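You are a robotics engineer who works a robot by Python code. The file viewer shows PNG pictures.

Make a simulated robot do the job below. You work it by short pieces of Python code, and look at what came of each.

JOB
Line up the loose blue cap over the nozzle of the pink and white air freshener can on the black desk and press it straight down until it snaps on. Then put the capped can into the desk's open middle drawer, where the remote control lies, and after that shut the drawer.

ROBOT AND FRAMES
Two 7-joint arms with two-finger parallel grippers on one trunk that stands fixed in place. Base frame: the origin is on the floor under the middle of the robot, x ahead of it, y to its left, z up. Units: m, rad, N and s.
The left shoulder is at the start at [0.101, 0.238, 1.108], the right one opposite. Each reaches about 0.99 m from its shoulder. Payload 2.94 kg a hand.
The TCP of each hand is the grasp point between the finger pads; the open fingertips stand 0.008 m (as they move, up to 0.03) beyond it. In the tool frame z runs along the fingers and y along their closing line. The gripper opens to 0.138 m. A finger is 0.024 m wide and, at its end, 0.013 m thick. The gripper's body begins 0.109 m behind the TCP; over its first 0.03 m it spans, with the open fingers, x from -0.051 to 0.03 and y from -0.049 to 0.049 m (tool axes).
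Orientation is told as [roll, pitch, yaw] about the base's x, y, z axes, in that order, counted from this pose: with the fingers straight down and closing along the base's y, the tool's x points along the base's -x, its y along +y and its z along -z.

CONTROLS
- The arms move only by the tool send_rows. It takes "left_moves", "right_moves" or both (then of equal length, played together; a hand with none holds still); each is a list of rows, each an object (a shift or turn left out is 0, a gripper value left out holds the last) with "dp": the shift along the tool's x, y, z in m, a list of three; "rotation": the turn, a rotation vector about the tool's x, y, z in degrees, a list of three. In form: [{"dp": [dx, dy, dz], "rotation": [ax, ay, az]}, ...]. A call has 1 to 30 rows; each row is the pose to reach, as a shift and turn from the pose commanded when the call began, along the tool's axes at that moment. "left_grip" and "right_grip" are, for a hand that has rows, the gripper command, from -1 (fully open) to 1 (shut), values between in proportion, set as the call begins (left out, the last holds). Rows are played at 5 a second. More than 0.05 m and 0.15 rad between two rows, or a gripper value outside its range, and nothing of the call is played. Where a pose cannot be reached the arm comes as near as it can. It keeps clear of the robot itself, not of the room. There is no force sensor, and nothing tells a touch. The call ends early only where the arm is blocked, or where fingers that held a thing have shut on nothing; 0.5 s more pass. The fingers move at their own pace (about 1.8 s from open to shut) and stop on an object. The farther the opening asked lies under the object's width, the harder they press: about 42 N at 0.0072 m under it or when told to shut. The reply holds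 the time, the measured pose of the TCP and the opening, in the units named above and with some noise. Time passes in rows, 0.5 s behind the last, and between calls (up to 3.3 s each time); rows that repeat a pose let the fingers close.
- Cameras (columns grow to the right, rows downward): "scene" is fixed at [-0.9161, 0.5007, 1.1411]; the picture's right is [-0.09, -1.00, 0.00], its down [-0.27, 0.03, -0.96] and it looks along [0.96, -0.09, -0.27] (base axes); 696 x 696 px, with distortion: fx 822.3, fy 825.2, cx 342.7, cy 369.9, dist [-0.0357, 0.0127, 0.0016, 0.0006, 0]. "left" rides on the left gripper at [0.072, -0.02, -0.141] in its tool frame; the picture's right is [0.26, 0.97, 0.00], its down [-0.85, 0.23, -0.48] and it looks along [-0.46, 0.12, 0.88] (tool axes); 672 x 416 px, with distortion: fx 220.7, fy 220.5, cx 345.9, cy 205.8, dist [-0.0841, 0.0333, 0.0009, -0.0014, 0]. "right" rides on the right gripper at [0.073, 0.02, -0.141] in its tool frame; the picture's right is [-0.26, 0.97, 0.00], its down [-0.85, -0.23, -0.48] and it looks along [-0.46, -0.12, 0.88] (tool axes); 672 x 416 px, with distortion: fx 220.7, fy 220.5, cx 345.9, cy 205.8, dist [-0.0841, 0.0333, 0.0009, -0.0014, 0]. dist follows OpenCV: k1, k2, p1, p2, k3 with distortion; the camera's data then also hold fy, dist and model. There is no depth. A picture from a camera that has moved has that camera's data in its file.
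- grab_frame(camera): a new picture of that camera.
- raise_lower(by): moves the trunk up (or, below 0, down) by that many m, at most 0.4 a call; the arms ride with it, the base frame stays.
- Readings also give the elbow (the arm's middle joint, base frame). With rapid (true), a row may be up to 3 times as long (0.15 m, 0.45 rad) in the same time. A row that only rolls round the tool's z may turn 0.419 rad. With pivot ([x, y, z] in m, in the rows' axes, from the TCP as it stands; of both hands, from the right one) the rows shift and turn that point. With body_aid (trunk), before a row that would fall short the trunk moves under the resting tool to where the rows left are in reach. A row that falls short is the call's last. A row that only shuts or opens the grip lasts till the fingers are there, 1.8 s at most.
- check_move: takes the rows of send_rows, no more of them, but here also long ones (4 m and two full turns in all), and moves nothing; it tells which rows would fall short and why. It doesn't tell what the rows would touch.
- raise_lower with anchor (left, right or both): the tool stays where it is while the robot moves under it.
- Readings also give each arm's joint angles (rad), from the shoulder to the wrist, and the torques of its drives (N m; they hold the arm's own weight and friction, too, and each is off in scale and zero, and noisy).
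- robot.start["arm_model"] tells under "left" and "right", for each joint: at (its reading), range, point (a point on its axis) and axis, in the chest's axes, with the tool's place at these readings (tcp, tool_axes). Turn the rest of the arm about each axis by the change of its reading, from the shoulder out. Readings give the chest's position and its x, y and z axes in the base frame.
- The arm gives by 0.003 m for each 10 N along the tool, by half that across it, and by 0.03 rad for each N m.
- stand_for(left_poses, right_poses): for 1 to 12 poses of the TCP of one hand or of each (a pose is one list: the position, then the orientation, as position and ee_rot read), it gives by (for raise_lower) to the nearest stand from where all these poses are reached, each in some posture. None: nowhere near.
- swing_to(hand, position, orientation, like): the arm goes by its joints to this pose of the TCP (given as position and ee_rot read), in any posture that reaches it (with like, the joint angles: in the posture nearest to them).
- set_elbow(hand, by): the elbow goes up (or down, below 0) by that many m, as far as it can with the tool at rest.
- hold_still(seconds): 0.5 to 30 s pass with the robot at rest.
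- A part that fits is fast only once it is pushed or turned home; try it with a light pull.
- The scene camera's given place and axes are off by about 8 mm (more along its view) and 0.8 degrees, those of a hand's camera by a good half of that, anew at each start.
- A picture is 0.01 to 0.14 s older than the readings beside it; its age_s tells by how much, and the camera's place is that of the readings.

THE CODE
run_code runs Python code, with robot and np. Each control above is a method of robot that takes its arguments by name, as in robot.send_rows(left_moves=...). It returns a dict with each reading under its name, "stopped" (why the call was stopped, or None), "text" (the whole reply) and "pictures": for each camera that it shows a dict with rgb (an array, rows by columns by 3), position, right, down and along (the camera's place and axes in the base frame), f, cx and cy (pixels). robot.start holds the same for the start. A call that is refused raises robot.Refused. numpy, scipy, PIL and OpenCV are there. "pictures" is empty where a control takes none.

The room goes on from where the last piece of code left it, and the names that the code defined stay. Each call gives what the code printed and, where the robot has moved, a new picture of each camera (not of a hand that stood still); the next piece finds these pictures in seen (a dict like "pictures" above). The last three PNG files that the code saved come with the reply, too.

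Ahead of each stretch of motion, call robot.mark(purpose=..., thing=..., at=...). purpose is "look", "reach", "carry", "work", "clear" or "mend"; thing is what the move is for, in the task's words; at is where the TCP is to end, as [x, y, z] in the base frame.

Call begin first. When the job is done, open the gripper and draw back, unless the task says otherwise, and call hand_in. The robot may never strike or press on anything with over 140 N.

Request:
begin()

```text
The code runs in /workdir/runs/start0.
clock: 0.0
left_position: [0.3572, 0.4533, 1.1905]
left_ee_rot: [0.0, 0.001, 0.0]
left_gripper_width: 0.1382
left_joint angles: [2.231, 0.159, 1.136, 2.032, 0.752, 2.011, 1.082]
left_joint torques: [17.53, 2.93, -7.53, -6.04, 1.02, 0.05, -0.21]
left_elbow: [0.4235, 0.1447, 1.2801]
right_position: [0.5095, 0.0136, 1.1726]
right_ee_rot: [0.0, 0.002, -0.002]
right_gripper_width: 0.1379
right_joint angles: [2.161, 0.712, -1.164, 1.299, -1.138, 1.939, -1.957]
right_joint torques: [22.45, 6.88, 7.61, -5.26, 1.36, -0.08, -0.2]
right_elbow: [0.4235, -0.2938, 1.2911]
trunk travel left (down, up): [-0.252, 0.482]
chest position: [0.0592, 0.0001, 1.0811]
chest axes: [[0.9865, -0.0002, -0.1639], [0.0002, 1.0, -0.0001], [0.1639, 0.0001, 0.9865]]
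at 0 s; pictures: scene, right, left
```

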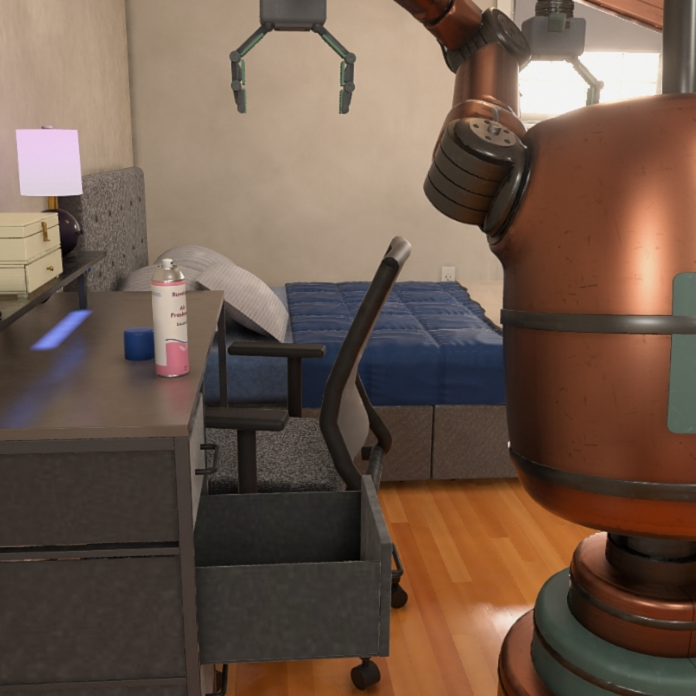

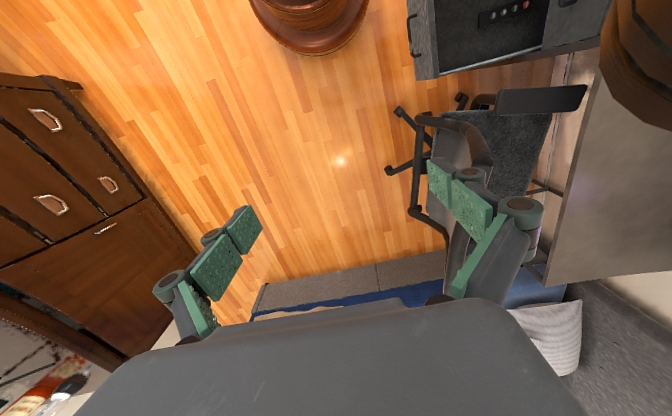

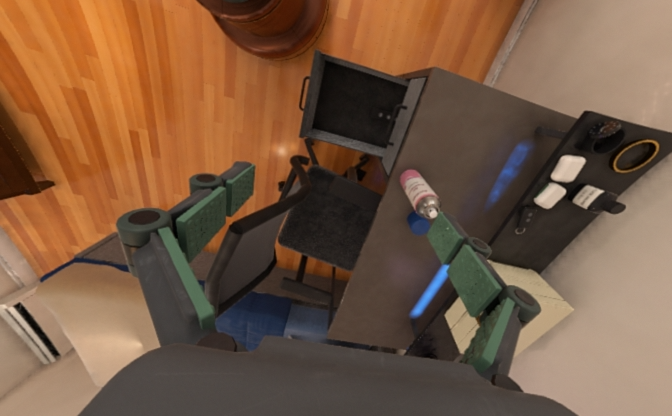

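```python
import json, cv2
from PIL import Image
S=robot.start
print(S.keys())
for k,v in S['pictures'].items():
    print(k,{a:(b if a!='rgb' else b.shape) for a,b in v.items()})
print(S['arm_model'])
def crop(p,box,s,name):
    im=Image.fromarray(p['rgb']).crop(box); im=im.resize((im.width*s,im.height*s),Image.BICUBIC); im.save(name)
P0=S['pictures']
crop(P0['scene'],(100,240,250,400),6,'a.png')
crop(P0['left'],(280,30,480,250),5,'b.png')
crop(P0['right'],(390,0,620,130),5,'c.png')
```

```text
dict_keys(['stopped', 'text', 'clock', 'left_position', 'left_ee_rot', 'left_gripper_width', 'left_joint angles', 'left_joint torques', 'left_elbow', 'right_position', 'right_ee_rot', 'right_gripper_width', 'right_joint angles', 'right_joint torques', 'right_elbow', 'trunk travel left (down, up)', 'chest position', 'chest axes', 'pictures', 'arm_model'])
scene {'position': array([-0.9161,  0.5007,  1.1411]), 'right': array([-0.0947, -0.9955,  0.    ]), 'down': array([-0.2718,  0.0259, -0.962 ]), 'along': array([ 0.9577, -0.0911, -0.273 ]), 'f': 822.3, 'cx': 342.7, 'cy': 369.9, 'fy': 825.2, 'dist': array([-0.0357,  0.0127,  0.0016,  0.0006,  0.    ]), 'model': 'radial', 'age_s': 0.088, 'rgb': (696, 696, 3)}
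right {'position': array([0.439 , 0.0319, 1.3125]), 'right': array([ 0.2611,  0.9653, -0.0011]), 'down': array([ 0.8492, -0.2292,  0.4757]), 'along': array([ 0.459 , -0.1251, -0.8796]), 'f': 220.7, 'cx': 345.9, 'cy': 205.8, 'fy': 220.5, 'dist': array([-0.0841,  0.0333,  0.0009, -0.0014,  0.    ]), 'model': 'radial', 'age_s': 0.02, 'rgb': (416, 672, 3)}
left {'position': array([0.2834, 0.4343, 1.3312]), 'right': array([-0.2621,  0.965 , -0.    ]), 'down': array([0.8488, 0.2305, 0.476 ]), 'along': array([ 0.4592,  0.1248, -0.8795]), 'f': 220.7, 'cx': 345.9, 'cy': 205.8, 'fy': 220.5, 'dist': array([-0.0841,  0.0333,  0.0009, -0.0014,  0.    ]), 'model': 'radial', 'age_s': 0.048, 'rgb': (416, 672, 3)}
{'left': {'at': [2.23001, 0.15882, 1.13638, 2.03139, 0.75241, 2.00992, 1.08228], 'range': [[-1.15192, 2.96706], [-0.40143, 2.56563], [-2.56563, 2.56563], [0.03491, 2.51327], [-2.86234, 2.86234], [-2.00713, 2.00713], [-3.00197, 3.00197]], 'point': [[0.0196, 0.1748, 0.0001], [0.0368, 0.2383, 0.0338], [0.1247, 0.2031, 0.0942], [0.3248, 0.1443, 0.2561], [0.2907, 0.2341, 0.3194], [0.233, 0.4527, 0.4111], [0.242, 0.4527, 0.3569]], 'axis': [[0.0001, -0.9553, -0.2956], [-0.6128, -0.2337, 0.7549], [-0.7824, 0.3136, -0.5381], [-0.6026, -0.5993, 0.5269], [0.4886, -0.7992, -0.3502], [-0.8712, -0.4692, -0.1446], [-0.1636, -0.0003, 0.9865]], 'slides': [False, False, False, False, False, False, False], 'tcp': [0.275, 0.4527, 0.1576], 'tool_axes': [[-0.9865, 0.0001, -0.1636], [0.0001, 1.0, 0.0003], [0.1636, 0.0003, -0.9865]]}, 'right': {'at': [2.16019, 0.71175, -1.16501, 1.29852, -1.13865, 1.93924, -1.95721], 'range': [[-1.15192, 2.96706], [-0.40143, 2.56563], [-2.56563, 2.56563], [0.03491, 2.51327], [-2.86234, 2.86234], [-2.00713, 2.00713], [-3.00197, 3.00197]], 'point': [[0.0196, -0.1751, 0.0001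], [0.0377, -0.239, 0.0326], [0.1233, -0.265, 0.1005], [0.3256, -0.2953, 0.2674], [0.3799, -0.215, 0.3293], [0.3877, 0.0127, 0.4166], [0.3966, 0.0127, 0.3623]], 'axis': [[-0.0001, -0.9554, 0.2954], [0.5562, -0.2456, -0.794], [0.7616, -0.2318, 0.6052], [-0.6423, -0.146, 0.7524], [0.2877, 0.864, 0.4133], [-0.9141, 0.3765, -0.1507], [0.163, 0.0009, -0.9866]], 'slides': [False, False, False, False, False, False, False], 'tcp': [0.4296, 0.0129, 0.163], 'tool_axes': [[-0.9866, -0.0004, -0.163], [-0.0005, 1.0, 0.0008], [0.163, 0.0009, -0.9866]]}}
at 0 s; pictures: a.png, b.png, c.png
```

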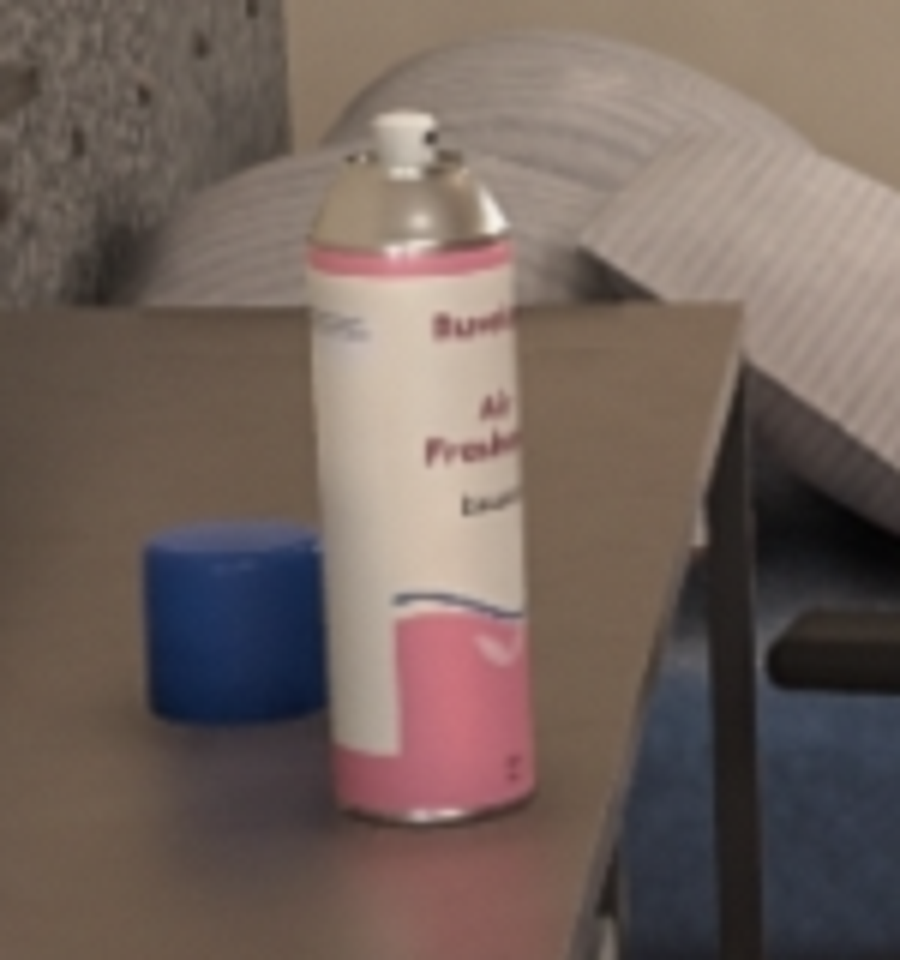

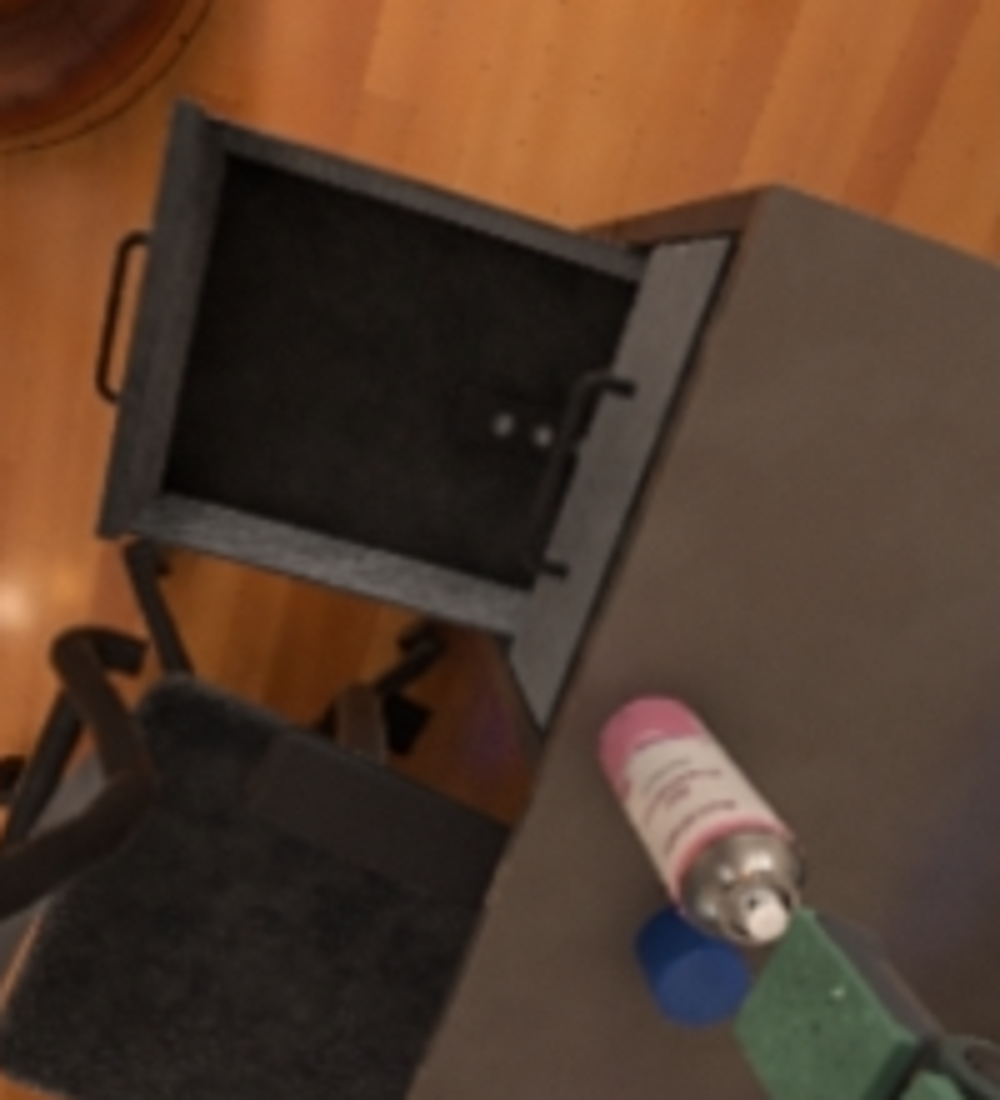

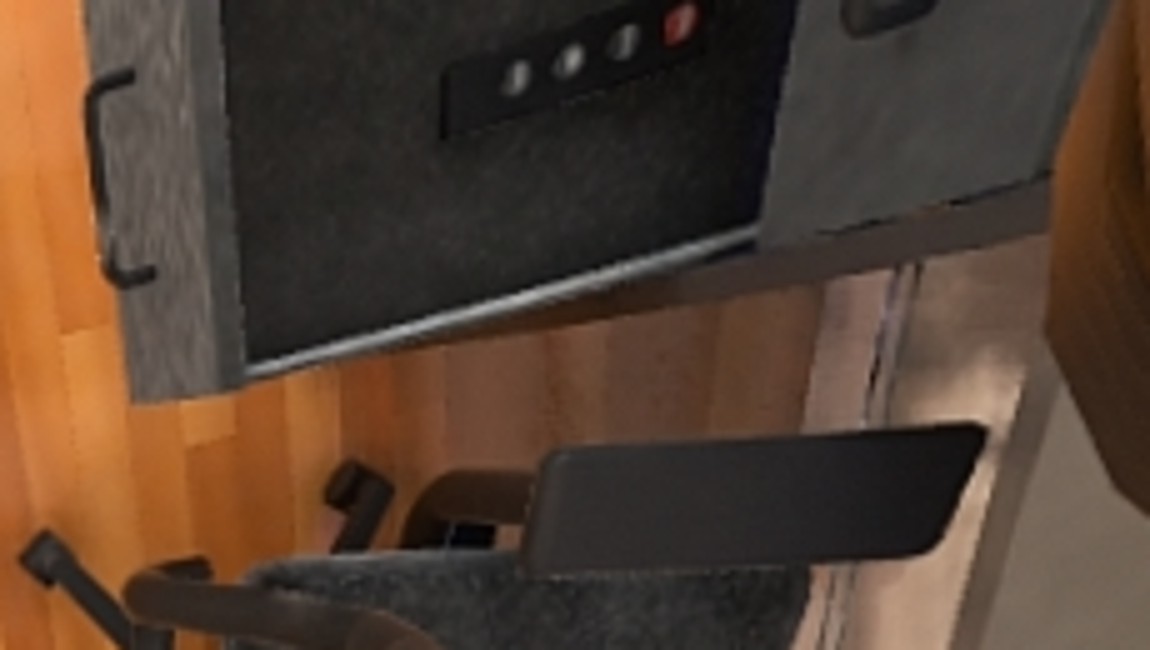

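```python
from scipy.spatial.transform import Rotation as Rot
from scipy.optimize import least_squares
np.set_printoptions(precision=4,suppress=True)
def K(p): return np.array([[p['f'],0,p['cx']],[0,p['fy'],p['cy']],[0,0,1.]])
def Rc(p): return np.array([p['right'],p['down'],p['along']])
def ray(p,u,v):
    x=cv2.undistortPointsIter(np.array([[[u,v]]],float),K(p),np.array(p['dist']),None,None,(3,100,1e-9))[0,0]
    d=Rc(p).T@np.array([x[0],x[1],1]); return np.array(p['position']),d/np.linalg.norm(d)
def proj(p,X):
    X=np.atleast_2d(np.array(X,float)); Y=(X-p['position'])@Rc(p).T
    return cv2.projectPoints(Y,np.zeros(3),np.zeros(3),K(p),np.array(p['dist']))[0][:,0]
def tri(*obs):
    A=np.zeros((3,3));b=np.zeros(3)
    for p,u,v in obs:
        o,d=ray(p,u,v); M=np.eye(3)-np.outer(d,d);A+=M;b+=M@o
    X=np.linalg.solve(A,b)
    return X,[ (proj(p,X)[0]-[u,v]).round(1) for p,u,v in obs]
def onz(p,u,v,z):
    o,d=ray(p,u,v); return o+d*(z-o[2])/d[2]
sc,L,Rr=P0['scene'],P0['left'],P0['right']
def c2(box,s,x,y): return (box[0]+(x+.5)/s-.5,box[1]+(y+.5)/s-.5)
A=lambda x,y:c2((100,240),6,x,y); B=lambda x,y:c2((280,30),5,x,y); C=lambda x,y:c2((390,0),5,x,y)
print('nozzle top',tri((sc,*A(405,119)),(L,*B(767,922))))
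print('cap top',tri((sc,*A(236,538)),(L,*B(700,985))))
print('desk near corner',tri((sc,188,426),(L,*B(775,185))))
print('desk far corner',tri((sc,224,290),(L,328,337),(Rr,546,287)))
print('drawer front top near',tri((sc,391,542),(L,*B(180,100))))
print('drawer front top far',tri((sc,370,475),(L,*B(100,533)),(Rr,*C(222,390))))
crop(sc,(170,380,420,696),4,'a.png')
```

```text
nozzle top (array([0.4547, 0.663 , 0.948 ]), [array([-1.2, -0.7]), array([-1. , -0.5])])
cap top (array([0.5682, 0.7322, 0.8049]), [array([-0.1, -0.1]), array([-0.1, -0.1])])
desk near corner (array([0.1817, 0.6153, 0.7535]), [array([-1.4, -0.4]), array([-0.9, -0.3])])
desk far corner (array([1.2857, 0.6152, 0.7435]), [array([-1.3,  0.4]), array([-1.2,  0.5]), array([ 0.3, -0.6])])
drawer front top near (array([0.2016, 0.3197, 0.5499]), [array([ 0.6, -0.1]), array([0.3, 0.1])])
drawer front top far (array([0.4737, 0.3138, 0.5394]), [array([2.3, 2. ]), array([-0.9,  0.7]), array([ 2.3, -1. ])])
at 0 s; pictures: a.png
```

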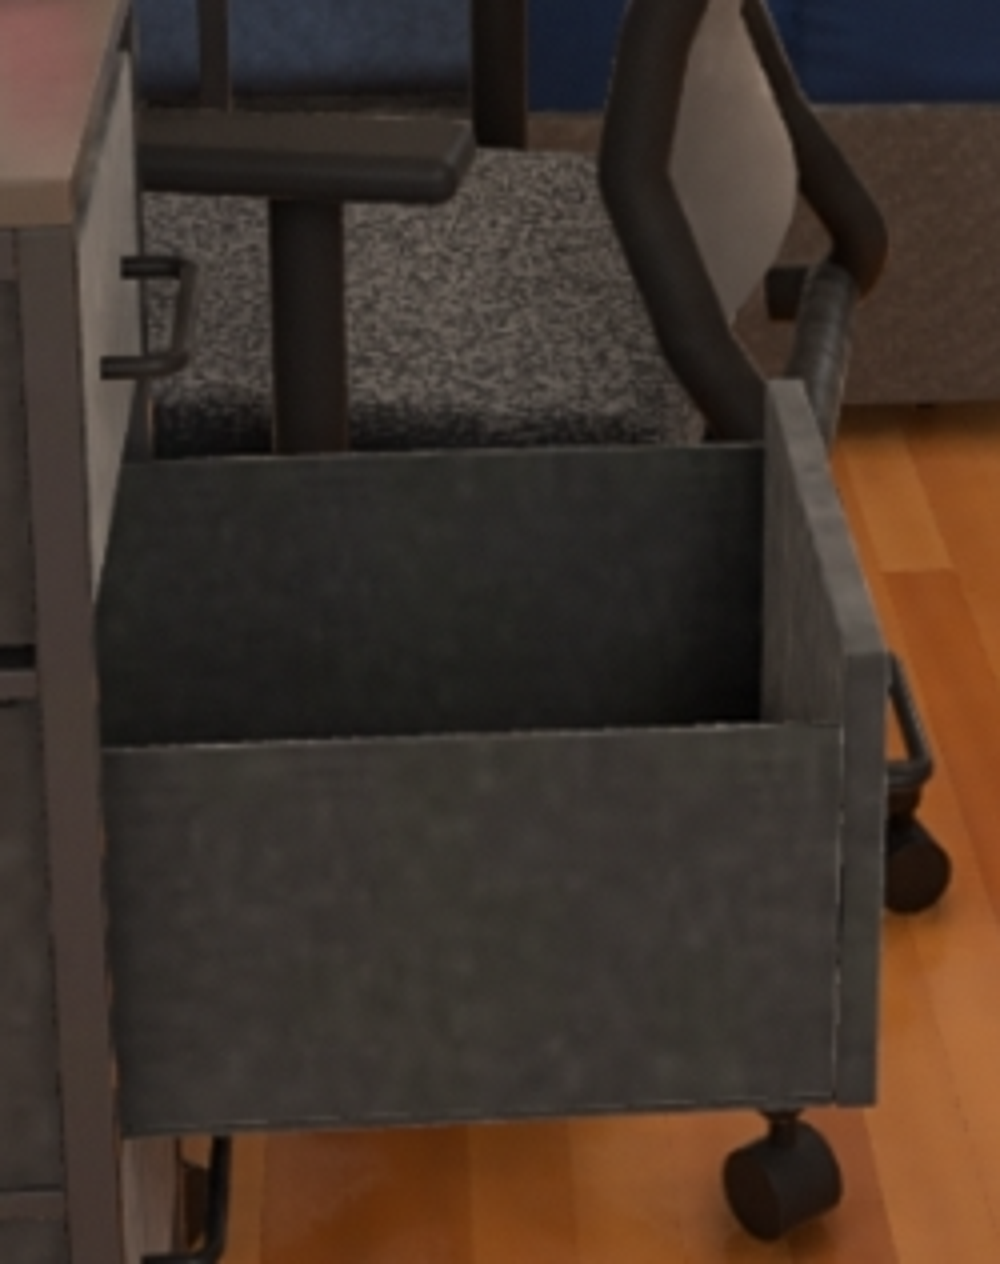

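```python
D=lambda x,y:c2((170,380),4,x,y)
def onx(p,u,v,x):
    o,d=ray(p,u,v); return o+d*(x-o[0])/d[0]
def ony(p,u,v,y):
    o,d=ray(p,u,v); return o+d*(y-o[1])/d[1]
for n,pt in dict(front_top_out=(886,652),front_top_in=(848,653),front_bot=(876,1104),side_top_f=(838,724),side_top_b=(103,747),side_bot_f=(835,1105),side_bot_b=(124,1136),rail_top=(20,672),rail_bot=(20,698),rail2=(20,1192),topdrawer_bot=(95,625)).items():
    print(n,onx(sc,*D(*pt),0.205))
for n,pt in dict(far_top_f=(762,442),far_top_b=(125,462),far_front=(803,380)).items():
    print(n,onx(sc,*D(*pt),0.48))
print('top handle near',tri((sc,*D(175,367)),(L,*B(590,380))))
print('top handle far',tri((sc,*D(190,267)),(L,*B(535,560))))
print('mid handle near',tri((sc,*D(922,770)),(L,*B(128,243)),(Rr,*C(92,88))))
print('mid handle far',tri((L,*B(103,390)),(Rr,*C(113,278))))
print('btn1',tri((L,*B(504,425)),(Rr,*C(517,78))))
print('btn2',tri((L,*B(542,434)),(Rr,*C(570,61))))
for pt in [(443,70),(443,140),(705,50),(682,20)]: print('remote',onz(Rr,*C(*pt),0.385))
print('can base',onz(sc,*A(436,826),0.752),onz(sc,*A(334,795),0.752),onz(sc,*A(535,790),0.752))
for pt in [(308,250),(512,245),(334,790),(535,785),(348,158),(463,155),(374,122),(437,122),(405,119),(432,790)]: print(pt,onx(sc,*A(*pt),0.4547))
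for pt in [(143,545),(328,540),(150,705)]: print(pt,onx(sc,*A(*pt),0.568))
print('chair top',tri((sc,400,238),(L,233,228)))
im=Image.fromarray((255*(L['rgb']/255.)**0.5).astype('uint8')).crop((280,30,480,250)).resize((1000,1100),Image.BICUBIC);im.save('a.png')
im=Image.fromarray(L['rgb']).resize((1344,832),Image.BICUBIC);im.save('b.png')
im=Image.fromarray(Rr['rgb']).resize((1344,832),Image.BICUBIC);im.save('c.png')
```

```text
front_top_out [0.205  0.32   0.5469]
front_top_in [0.205  0.3346 0.5472]
front_bot [0.205  0.3207 0.3481]
side_top_f [0.205  0.338  0.5174]
side_top_b [0.205  0.6164 0.522 ]
side_bot_f [0.205  0.3371 0.3488]
side_bot_b [0.205  0.617  0.3528]
rail_top [0.205  0.6454 0.5545]
rail_bot [0.205  0.646  0.5438]
rail2 [0.205  0.6585 0.33  ]
topdrawer_bot [0.205  0.6168 0.5724]
far_top_f [0.48   0.3355 0.5115]
far_top_b [0.48   0.6277 0.5138]
far_front [0.48   0.3166 0.5416]
top handle near (array([0.2844, 0.5896, 0.641 ]), [array([-0.6, -0.1]), array([-0.3, -0.1])])
top handle far (array([0.3917, 0.5914, 0.6416]), [array([-1.8, -0.4]), array([-0.9, -0.4])])
mid handle near (array([0.2873, 0.2843, 0.4451]), [array([3.7, 1.6]), array([-0.4,  0.3]), array([ 2.5, -0.6])])
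mid handle far (array([0.3913, 0.2819, 0.419 ]), [array([0.1, 0.2]), array([-0.1, -0.2])])
btn1 (array([0.3389, 0.6014, 0.3373]), [array([ 0., -0.]), array([ 0., -0.])])
btn2 (array([0.3382, 0.6353, 0.3386]), [array([0. , 0.3]), array([-0.1, -0.4])])
remote [0.3265 0.5251 0.385 ]
remote [0.3651 0.5258 0.385 ]
remote [0.3634 0.6918 0.385 ]
remote [0.3436 0.6748 0.385 ]
can base [0.4314 0.6608 0.752 ] [0.4662 0.6934 0.752 ] [0.4659 0.6362 0.752 ]
(308, 250) [0.4547 0.6895 0.9112]
(512, 245) [0.4547 0.6337 0.9116]
(334, 790) [0.4547 0.6917 0.7567]
(535, 785) [0.4547 0.635  0.7566]
(348, 158) [0.4547 0.6771 0.9364]
(463, 155) [0.4547 0.6458 0.9367]
(374, 122) [0.4547 0.6695 0.9462]
(437, 122) [0.4547 0.6524 0.9459]
(405, 119) [0.4547 0.6611 0.9469]
(432, 790) [0.4547 0.6641 0.756 ]
(143, 545) [0.568  0.7599 0.8033]
(328, 540) [0.568  0.7045 0.8036]
(150, 705) [0.568  0.7613 0.7534]
chair top (array([0.5922, 0.2622, 0.9573]), [array([-6.1,  1.9]), array([-6. , -0.8])])
at 0 s; pictures: a.png, b.png, c.png
```

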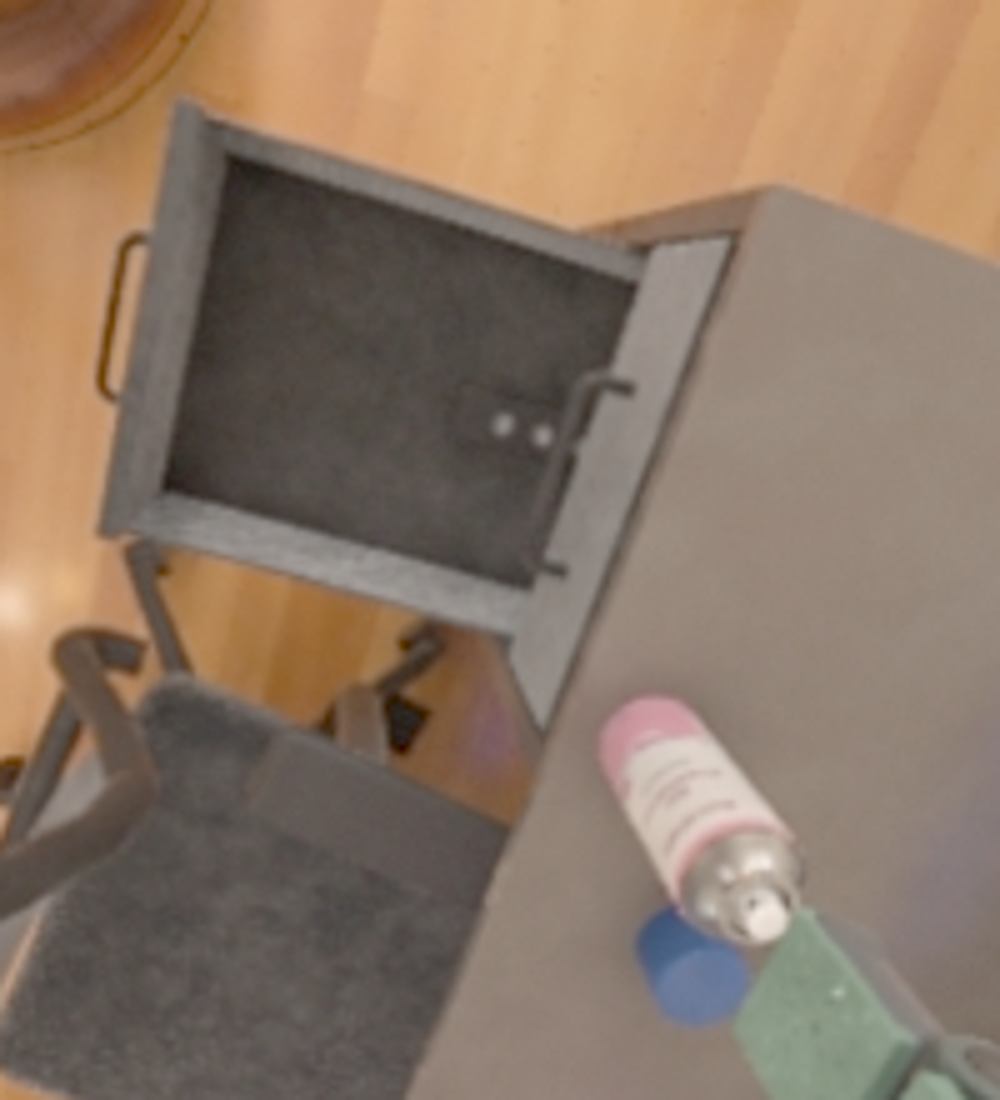

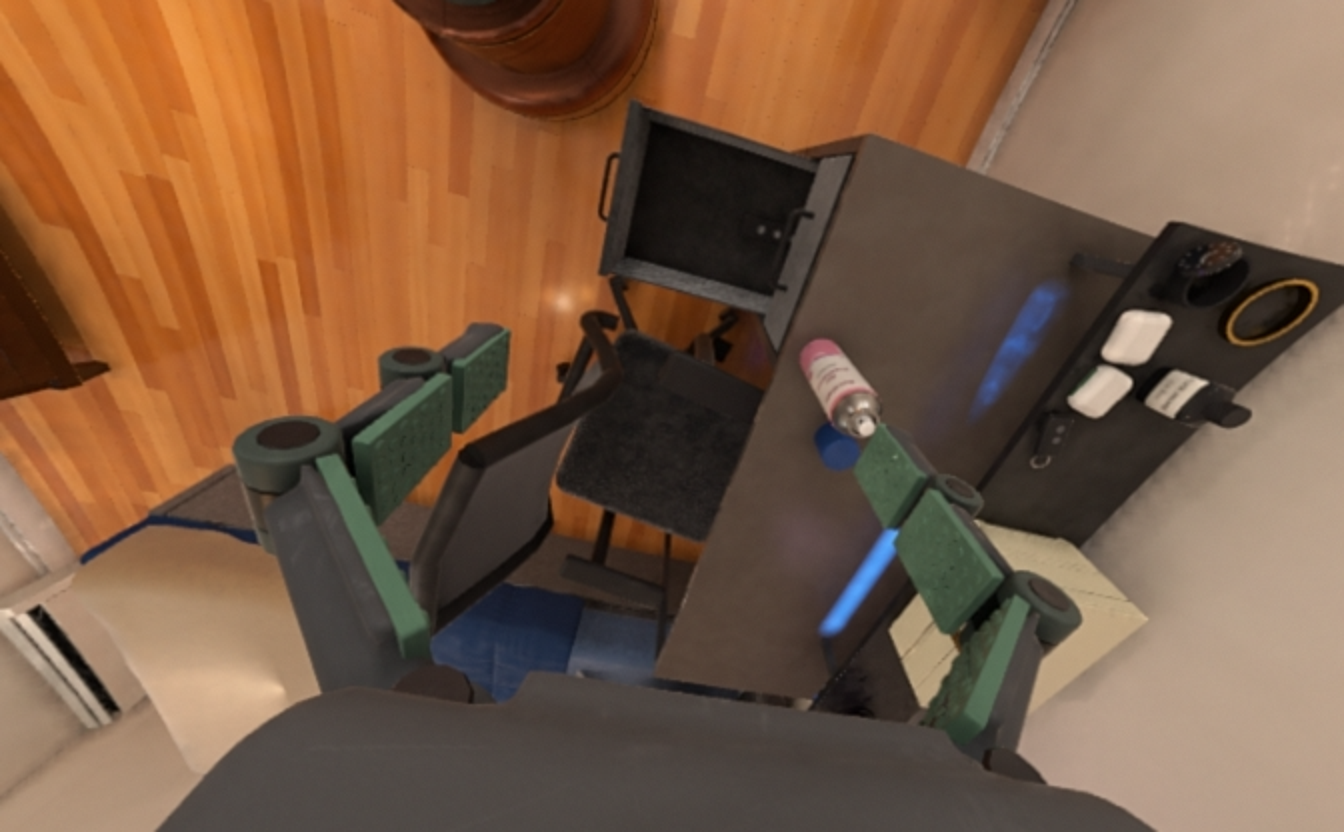

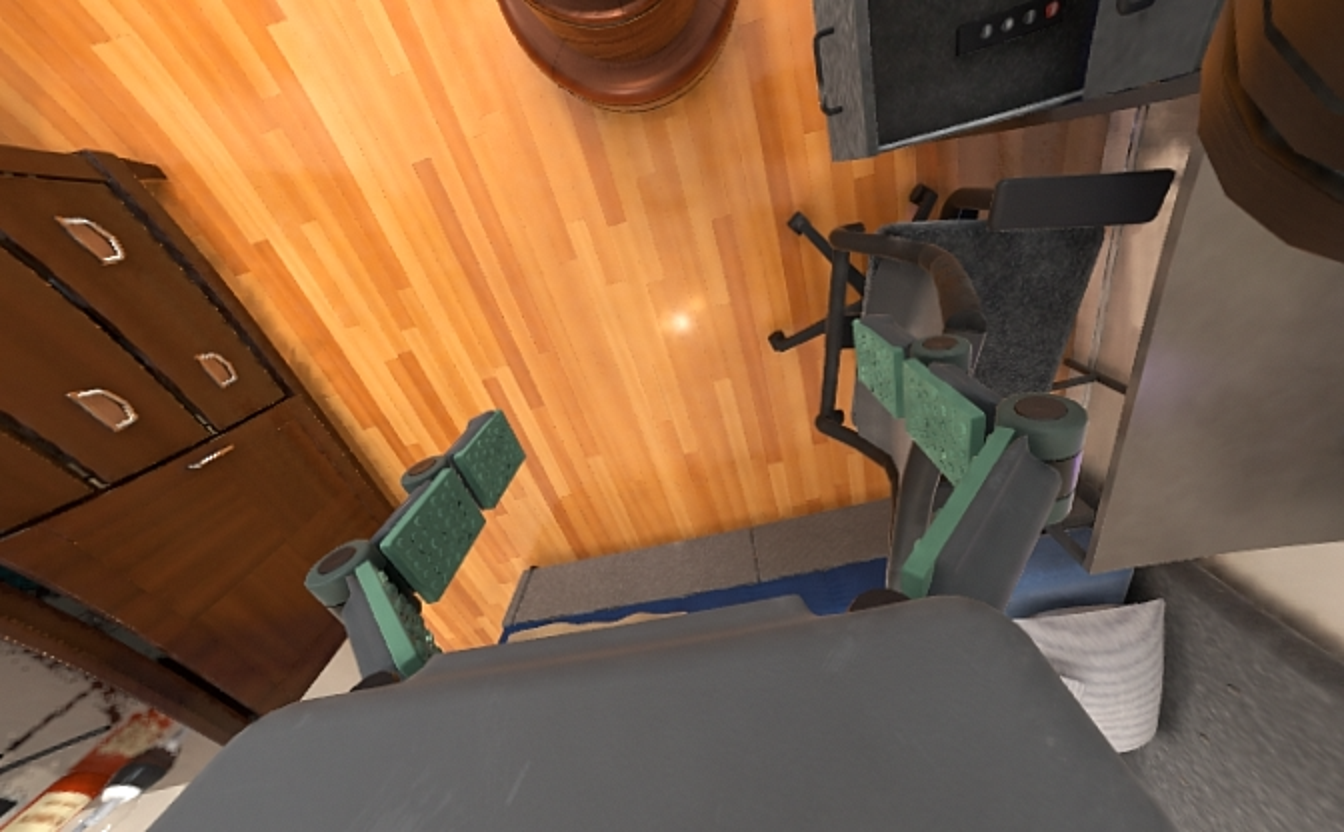

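```python
R0=np.diag([-1.,1,-1])
def Rtool(rpy): return Rot.from_euler('xyz',rpy).as_matrix()@R0
def rpy_of(R): return Rot.from_matrix(R@R0.T).as_euler('xyz')
def RT(yaw,tilt=0,roll=0): # deg; tilt>0: fingers point outward along yaw
    return Rtool(np.radians([roll,-tilt,yaw]))
from scipy.spatial.transform import Slerp, RotationSpline
from scipy.interpolate import CubicSpline, PchipInterpolator
cmd={'p':np.array(S['left_position']),'R':Rtool(S['left_ee_rot'])}
def rows_of(poses,c=None):
    c=c or cmd
    return [{'dp':(c['R'].T@(p-c['p'])).tolist(),'rotation':np.degrees(Rot.from_matrix(c['R'].T@R).as_rotvec()).tolist()} for p,R in poses]
way=[(np.array([0.53,0.68,1.05]),RT(65)),(np.array([0.568,0.732,0.90]),RT(65)),(np.array([0.568,0.732,0.79]),RT(65)),
(np.array([0.568,0.732,1.0]),RT(65)),(np.array([0.455,0.663,1.02]),RT(65)),(np.array([0.455,0.663,0.94]),RT(65)),
(np.array([0.455,0.663,0.85]),RT(65,80)),(np.array([0.455,0.663,0.89]),RT(65,80)),(np.array([0.34,0.45,0.75]),RT(0,-10)),(np.array([0.34,0.45,0.38]),RT(0,-10)),(np.array([0.34,0.45,0.62]),RT(0,-10))]
r=robot.check_move(left_moves=rows_of(way)); print(r['text']); print(r.keys())
print(robot.stand_for(left_poses=[list(p)+list(rpy_of(R)) for p,R in way])['text'])
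AM=S['arm_model']['left']
def fk(q,rd=S):
    R=np.eye(3);t=np.zeros(3);pts=[]
    for i in range(7):
        a=np.array(AM['axis'][i]);a/=np.linalg.norm(a);p=np.array(AM['point'][i])
        pts.append(R@p+t)
        Ri=Rot.from_rotvec(a*(q[i]-AM['at'][i])).as_matrix()
        t=R@(p-Ri@p)+t;R=R@Ri
    Cc=np.array(rd['chest axes']).T;c=np.array(rd['chest position'])
    return Cc@(R@AM['tcp']+t)+c, Cc@R@np.array(AM['tool_axes']).T, np.array(pts)@Cc.T+c
print(fk(S['left_joint angles']))
```

```text
left hand would fall short: row 7, 8, 9, 10, 11 (row 7: joint 5, 7 at its end (1 is at the shoulder); short by 0.015 m and 0.227 rad; another posture of the arm reaches the last pose; with body_aid the robot looks for a place from which the rows are in reach)
dict_keys(['stopped', 'text', 'left hand would fall short', 'pictures'])
by: 0.0
(array([0.3563, 0.4524, 1.1917]), array([[-1.    ,  0.0001,  0.0014],
       [-0.    ,  1.    , -0.0011],
       [-0.0014, -0.0011, -1.    ]]), array([[0.0786, 0.1749, 1.078 ],
       [0.1011, 0.2384, 1.1084],
       [0.1976, 0.2032, 1.1537],
       [0.4214, 0.1443, 1.2808],
       [0.398 , 0.2341, 1.3488],
       [0.356 , 0.4528, 1.4486],
       [0.356 , 0.4527, 1.3937]]))
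at 0 s; pictures: scene
```

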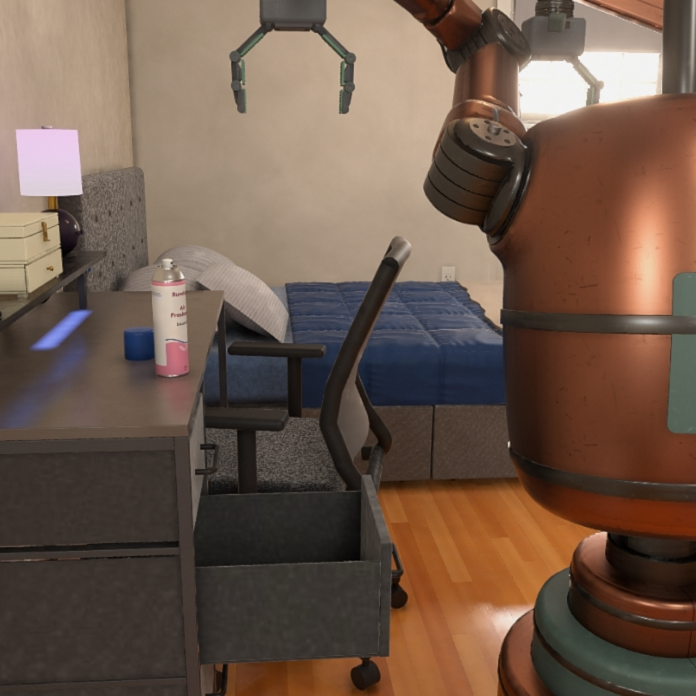

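```python
lo,hi=np.array(AM['range']).T
def ik(p,R,q0,w=0.003,rd=S,wl=0.0):
    def f(q):
        P,Q,_=fk(q,rd)
        m=np.minimum(q-lo,hi-q)
        return np.r_[P-p,0.3*Rot.from_matrix(Q@R.T).as_rotvec(),w*(q-q0),wl*np.maximum(0,0.4-m)]
    s=least_squares(f,np.clip(q0,lo+1e-3,hi-1e-3),bounds=(lo,hi),max_nfev=60)
    return s.x,np.linalg.norm(s.fun[:6])
rng=np.random.default_rng(0)
def sols(p,R,n=25):
    out=[]
    for i in range(n):
        q,e=ik(np.array(p),R,rng.uniform(lo,hi),w=0.001,wl=0.01)
        if e<1e-3: out.append(q)
    out.sort(key=lambda q:(np.sign(q[5]),q[2]))
    for q in out: print('  ',q.round(2),'elbow',fk(q)[2][3].round(2))
import time;t=time.time()
for n,p,R in [('cap',[0.568,0.732,0.79],RT(65)),('press',[0.455,0.663,0.94],RT(65)),('side',[0.455,0.663,0.85],RT(65,80)),('drawer',[0.34,0.45,0.38],RT(0,-10))]:
    print(n);sols(p,R,16)
print(time.time()-t)
```

```text
cap
   [ 1.44  0.66  1.69  0.72 -1.26 -1.62  0.06] elbow [0.43 0.41 1.04]
   [ 1.55  0.69  1.96  0.71 -1.56 -1.5   0.04] elbow [0.44 0.41 1.07]
   [ 1.6   0.71  2.08  0.71 -1.7  -1.45  0.05] elbow [0.44 0.41 1.09]
   [ 1.63  0.73  2.17  0.71 -1.8  -1.41  0.05] elbow [0.44 0.41 1.1 ]
   [ 1.36  1.52 -1.74  0.74 -0.99  1.28 -2.59] elbow [0.27 0.58 1.13]
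   [ 1.17  1.51 -1.37  0.72 -1.19  1.36 -2.56] elbow [0.26 0.59 1.11]
   [ 0.93  1.44 -0.81  0.7  -1.52  1.49 -2.53] elbow [0.25 0.59 1.07]
   [ 0.76  1.27 -0.11  0.71 -2.06  1.7  -2.57] elbow [0.26 0.58 1.02]
   [1.63 0.68 2.05 1.16 1.5  1.43 2.78] elbow [0.45 0.4  1.09]
   [1.65 0.69 2.08 1.16 1.46 1.4  2.78] elbow [0.44 0.4  1.1 ]
press
   [ 2.26  2.03 -2.09  1.76  1.79 -1.57  1.24] elbow [0.1  0.61 1.19]
   [ 0.2   2.19 -0.34  1.69  2.19 -1.25  1.09] elbow [0.13 0.56 1.29]
   [-0.46  1.79  0.71  1.68  1.81 -1.63  1.26] elbow [0.1  0.61 1.17]
   [-0.77  1.82  0.96  1.67  1.84 -1.58  1.25] elbow [0.1  0.61 1.19]
   [ 1.88  0.52  1.82  1.37 -1.76 -1.62 -0.36] elbow [0.46 0.32 1.17]
   [ 1.89  0.52  1.83  1.37 -1.76 -1.61 -0.36] elbow [0.46 0.32 1.18]
   [-0.16  1.77  0.37  1.3  -1.39  1.68 -2.25] elbow [0.11 0.61 1.16]
   [1.87 0.49 1.74 1.77 1.38 1.63 2.4 ] elbow [0.47 0.31 1.17]
   [1.93 0.5  1.78 1.77 1.34 1.57 2.41] elbow [0.46 0.3  1.19]
   [2.21 0.62 2.   1.74 1.07 1.26 2.53] elbow [0.42 0.32 1.29]
   [2.35 0.71 2.1  1.72 0.9  1.12 2.64] elbow [0.39 0.34 1.33]
   [ 2.85  1.22  2.45  1.5  -0.15  0.93 -2.88] elbow [0.22 0.47 1.38]
side
   [ 1.31  1.74 -2.17  2.27 -0.04 -1.77  2.63] elbow [0.18 0.61 1.15]
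   [ 0.88  1.76 -1.68  2.27 -0.06 -1.78  2.55] elbow [0.16 0.61 1.13]
   [ 0.7   1.75 -1.48  2.26 -0.06 -1.78  2.51] elbow [0.15 0.62 1.13]
   [ 0.16  1.66 -0.85  2.23 -0.12 -1.78  2.36] elbow [0.12 0.62 1.09]
   [-0.08  1.5  -0.51  2.2  -0.23 -1.76  2.17] elbow [0.09 0.62 1.03]
   [-0.17  0.92 -0.07  2.13 -0.56 -1.56  1.58] elbow [0.02 0.55 0.86]
   [-0.11  0.62  0.1   2.11 -0.7  -1.39  1.3 ] elbow [0.02 0.47 0.78]
   [ 1.67 -0.11  2.19  2.31  0.28 -0.81 -1.6 ] elbow [0.45 0.12 1.02]
   [ 1.94  1.56 -2.54  2.19 -2.86  1.74 -0.58] elbow [0.25 0.57 1.21]
   [-0.12  0.58  0.46  2.32  2.7   1.39 -2.2 ] elbow [0.01 0.47 0.78]
   [-0.07  0.42  0.53  2.33  2.67  1.29 -2.35] elbow [0.02 0.42 0.75]
drawer
   [ 1.02  1.12 -2.17  1.68  1.01 -0.44  1.18] elbow [0.31 0.54 0.97]
   [ 0.1   0.91 -0.68  1.65  0.82 -1.2   0.53] elbow [0.1  0.53 0.83]
   [ 0.1   0.04  0.37  1.5  -0.   -1.61 -0.34] elbow [0.09 0.27 0.7 ]
   [ 0.13 -0.    0.43  1.49 -0.06 -1.61 -0.39] elbow [0.1  0.26 0.7 ]
   [ 1.12 -0.13  2.21  1.32 -1.12 -0.99 -1.27] elbow [0.37 0.17 0.84]
   [ 0.91  1.12 -1.94  1.31 -1.46  0.51 -2.78] elbow [0.29 0.54 0.95]
   [ 0.45 -0.26  1.35  1.61  2.66  1.5   2.  ] elbow [0.18 0.17 0.72]
   [ 1.04 -0.22  2.23  1.66  2.3   1.12  1.53] elbow [0.34 0.15 0.81]
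   [ 1.04 -0.22  2.23  1.66  2.3   1.12  1.53] elbow [0.34 0.15 0.81]
   [ 1.05 -0.21  2.24  1.66  2.3   1.11  1.52] elbow [0.34 0.15 0.82]
2.6311397552490234
at 0 s; pictures: none, as the robot has not moved
```

```python
FL=np.diag([-1.,-1,1])
def a(*x): return np.array(x,float)
t=time.time()
for ycap in [65,-40]:
  for ys in [0,30,65,90,115]:
    for flip in [0,1]:
        F=FL if flip else np.eye(3)
        way=[(a(0.568,0.732,0.90),RT(ycap)),(a(0.455,0.663,0.96),RT(ycap)),
        (a(0.455,0.663,0.85),RT(ys,72)@F),(a(0.38,0.48,0.86),RT(ys*.6,40)@F),(a(0.34,0.45,0.70),RT(0,-18)@F),(a(0.34,0.45,0.38),RT(0,-18)@F)]
        try: r=robot.check_move(left_moves=rows_of(way)); print(ycap,ys,flip,r['text'][:150])
        except robot.Refused as e: print(e)
print(time.time()-t)
```

```text
65 0 0 left hand would fall short: row 4, 5, 6 (row 4: joint 4 at its end (1 is at the shoulder); short by 0.071 m and 0.192 rad; another posture of the arm 
65 0 1 left hand would fall short: row 3, 4, 5 (row 3: joint 7 at its end (1 is at the shoulder); short by 0.044 m and 0.925 rad; another posture of the arm 
65 30 0 left hand would fall short: row 3, 4, 5, 6 (row 3: joint 3, 5 at its end (1 is at the shoulder); short by 0.016 m and 0.192 rad; another posture of th
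65 30 1 every row is in reach
65 65 0 left hand would fall short: row 3, 4, 5 (row 3: joint 5, 7 at its end (1 is at the shoulder); short by 0.006 m and 0.07 rad; another posture of the ar
65 65 1 left hand would fall short: row 4, 5 (row 4: joint 4 at its end (1 is at the shoulder); short by 0.088 m and 0.367 rad; another posture of the arm rea
65 90 0 left hand would fall short: row 4, 5, 6 (row 4: joint 2, 4, 5 at its end (1 is at the shoulder); short by 0.108 m and 0.454 rad; another posture of th
65 90 1 left hand would fall short: row 4, 5, 6 (row 4: joint 2, 4, 5 at its end (1 is at the shoulder); short by 0.105 m and 0.506 rad; another posture of th
65 115 0 left hand would fall short: row 3, 4, 5, 6 (row 3: joint 7 at its end (1 is at the shoulder); short by 0.04 m and 0.576 rad; another posture of the ar
65 115 1 every row is in reach
-40 0 0 left hand would fall short: row 4, 5, 6 (row 4: joint 4 at its end (1 is at the shoulder); short by 0.071 m and 0.192 rad; another posture of the arm 
-40 0 1 left hand would fall short: row 3, 4, 5 (row 3: joint 7 at its end (1 is at the shoulder); short by 0.017 m and 0.593 rad; another posture of the arm 
-40 30 0 left hand would fall short: row 4, 5, 6 (row 4: joint 1, 4, 5 at its end (1 is at the shoulder); short by 0.105 m and 0.314 rad; another posture of th
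-40 30 1 left hand would fall short: row 5, 6 (row 5: joint 3 at its end (1 is at the shoulder); short by 0.065 m and 0.576 rad; another posture of the arm rea
-40 65 0 left hand would fall short: row 3, 4, 5 (row 3: joint 5 at its end (1 is at the shoulder); short by 0.03 m and 0.576 rad; another posture of the arm r
-40 65 1 left hand would fall short: row 4, 5 (row 4: joint 4 at its end (1 is at the shoulder); short by 0.086 m and 0.367 rad; another posture of the arm rea
-40 90 0 left hand would fall short: row 4, 5, 6 (row 4: joint 2, 4, 5 at its end (1 is at the shoulder); short by 0.11 m and 0.454 rad; another posture of the
-40 90 1 left hand would fall short: row 4, 5 (row 4: joint 4 at its end (1 is at the shoulder); short by 0.03 m and 0.122 rad; another posture of the arm reac
-40 115 0 left hand would fall short: row 3, 4, 5, 6 (row 3: the arm would meet the other arm; short by 0.019 m and 0.489 rad; another posture of the arm reache
-40 115 1 every row is in reach
21.747676134109497
at 0 s; pictures: scene
```

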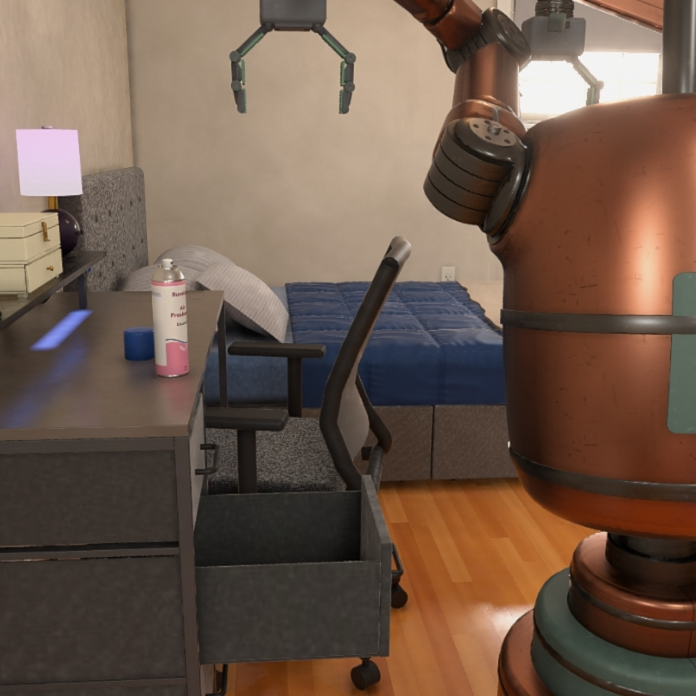

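```python
def path(way,v=0.2,w=0.6,c=None,ramp=3,n=None):
    c=c or cmd
    ps=np.array([c['p']]+[x[0] for x in way]);Rs=Rot.from_matrix([c['R']]+[x[1] for x in way])
    d=np.maximum(np.linalg.norm(np.diff(ps,axis=0),axis=1)/v,(Rs[:-1].inv()*Rs[1:]).magnitude()/w)+1e-6
    s=np.r_[0,np.cumsum(d)]
    fp=PchipInterpolator(s,ps)
    q=Rs.as_quat()
    for i in range(1,len(q)):
        if q[i]@q[i-1]<0:q[i]*=-1
    fq=PchipInterpolator(s,q)
    u=np.linspace(0,s[-1],400);P=fp(u);Q=Rot.from_quat(fq(u))
    tt=np.r_[0,np.cumsum(np.maximum(np.linalg.norm(np.diff(P,axis=0),axis=1)/v,(Q[:-1].inv()*Q[1:]).magnitude()/w)+1e-9)]
    prof=lambda n:np.array([min(1,(i+.7)/ramp,(n-i-.3)/ramp) for i in range(n)])
    if n is None:
        n=1
        while prof(n).sum()*0.2<tt[-1]: n+=1
    k=np.cumsum(prof(n));k=k/k[-1]*tt[-1]
    uu=np.interp(k,tt,u)
    return [(fp(x),Rot.from_quat(fq(x)).as_matrix()) for x in uu]
log=[]
def show(r):
    print('stopped',r['stopped'],'clock',r.get('clock'))
    for k in ['left_position','left_ee_rot','left_gripper_width','left_joint angles','left_joint torques','left_elbow','chest position']: print(' ',k,r.get(k))
    print('  cmd',cmd['p'],rpy_of(cmd['R']))
def play(poses,grip=None,**kw):
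    args=dict(left_moves=rows_of(poses),**kw)
    if grip is not None: args['left_grip']=grip
    r=robot.send_rows(**args)
    cmd['p'],cmd['R']=np.array(poses[-1][0]),np.array(poses[-1][1])
    log.append(r);show(r)
    if r['stopped'] or 'short' in r['text']: print(r['text'])
    return r
ps=path([(a(0.50,0.645,1.09),RT(45)),(a(0.568,0.732,0.96),RT(65))])
print(len(ps),robot.check_move(left_moves=rows_of(ps))['text'])
robot.mark(purpose='reach',thing='blue cap',at=[0.568,0.732,0.795])
r1=play(ps,grip=-0.35)
print(r1['pictures'].keys())
```

```text
14 every row is in reach
stopped None clock 4.0
  left_position [0.5674, 0.7309, 0.9604]
  left_ee_rot [-0.002, -0.002, 1.129]
  left_gripper_width 0.0928
  left_joint angles [1.848, 0.754, 1.813, 1.093, 1.368, 1.656, 2.808]
  left_joint torques [23.65, 4.48, -8.94, -1.15, 1.13, 0.03, -0.19]
  left_elbow [0.4347, 0.4015, 1.1841]
  chest position [0.0592, 0.0004, 1.0812]
  cmd [0.568 0.732 0.96 ] [0.     0.     1.1345]
dict_keys([])
at 4 s; pictures: scene, left
```

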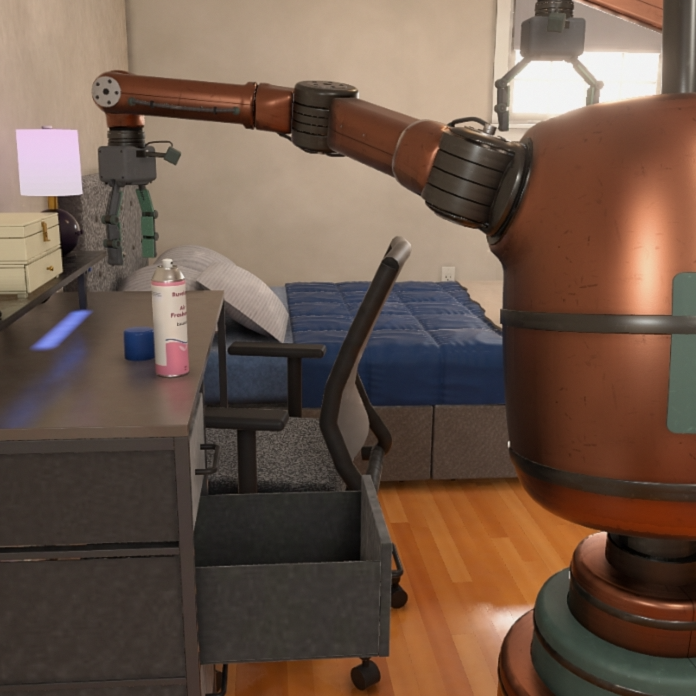

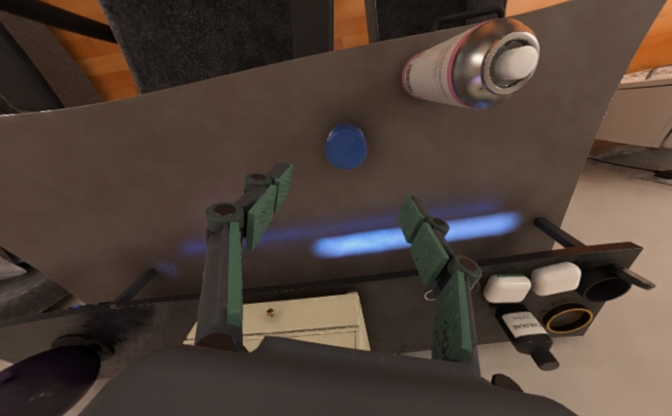

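```python
def avg(cam,n=6):
    fr=[robot.grab_frame(camera=cam) for i in range(n)]
    ps=[f['pictures'][cam] for f in fr]
    p=dict(ps[0])
    p['rgb']=np.mean([x['rgb'] for x in ps],0).round().astype('uint8')
    for k in ['position','right','down','along']: p[k]=np.mean([x[k] for x in ps],0)
    p['sd']=np.std([x['position'] for x in ps],0)
    return p
L1=avg('left');S1=avg('scene')
print(L1['position'],L1['sd'],robot.grab_frame(camera='left')['text'])
crop(L1,(300,0,560,190),5,'a.png')
crop(S1,(80,120,230,390),5,'b.png')
print(proj(L1,[[0.568,0.732,0.803],[0.4547,0.663,0.947]]),proj(S1,r1['left_position']))
```

```text
[0.5555 0.6593 1.1006] [0. 0. 0.] taken
[[346.5546 149.2196]
 [508.3564  67.5311]] [[133.7961 243.2826]]
at 4 s; pictures: a.png, b.png
```

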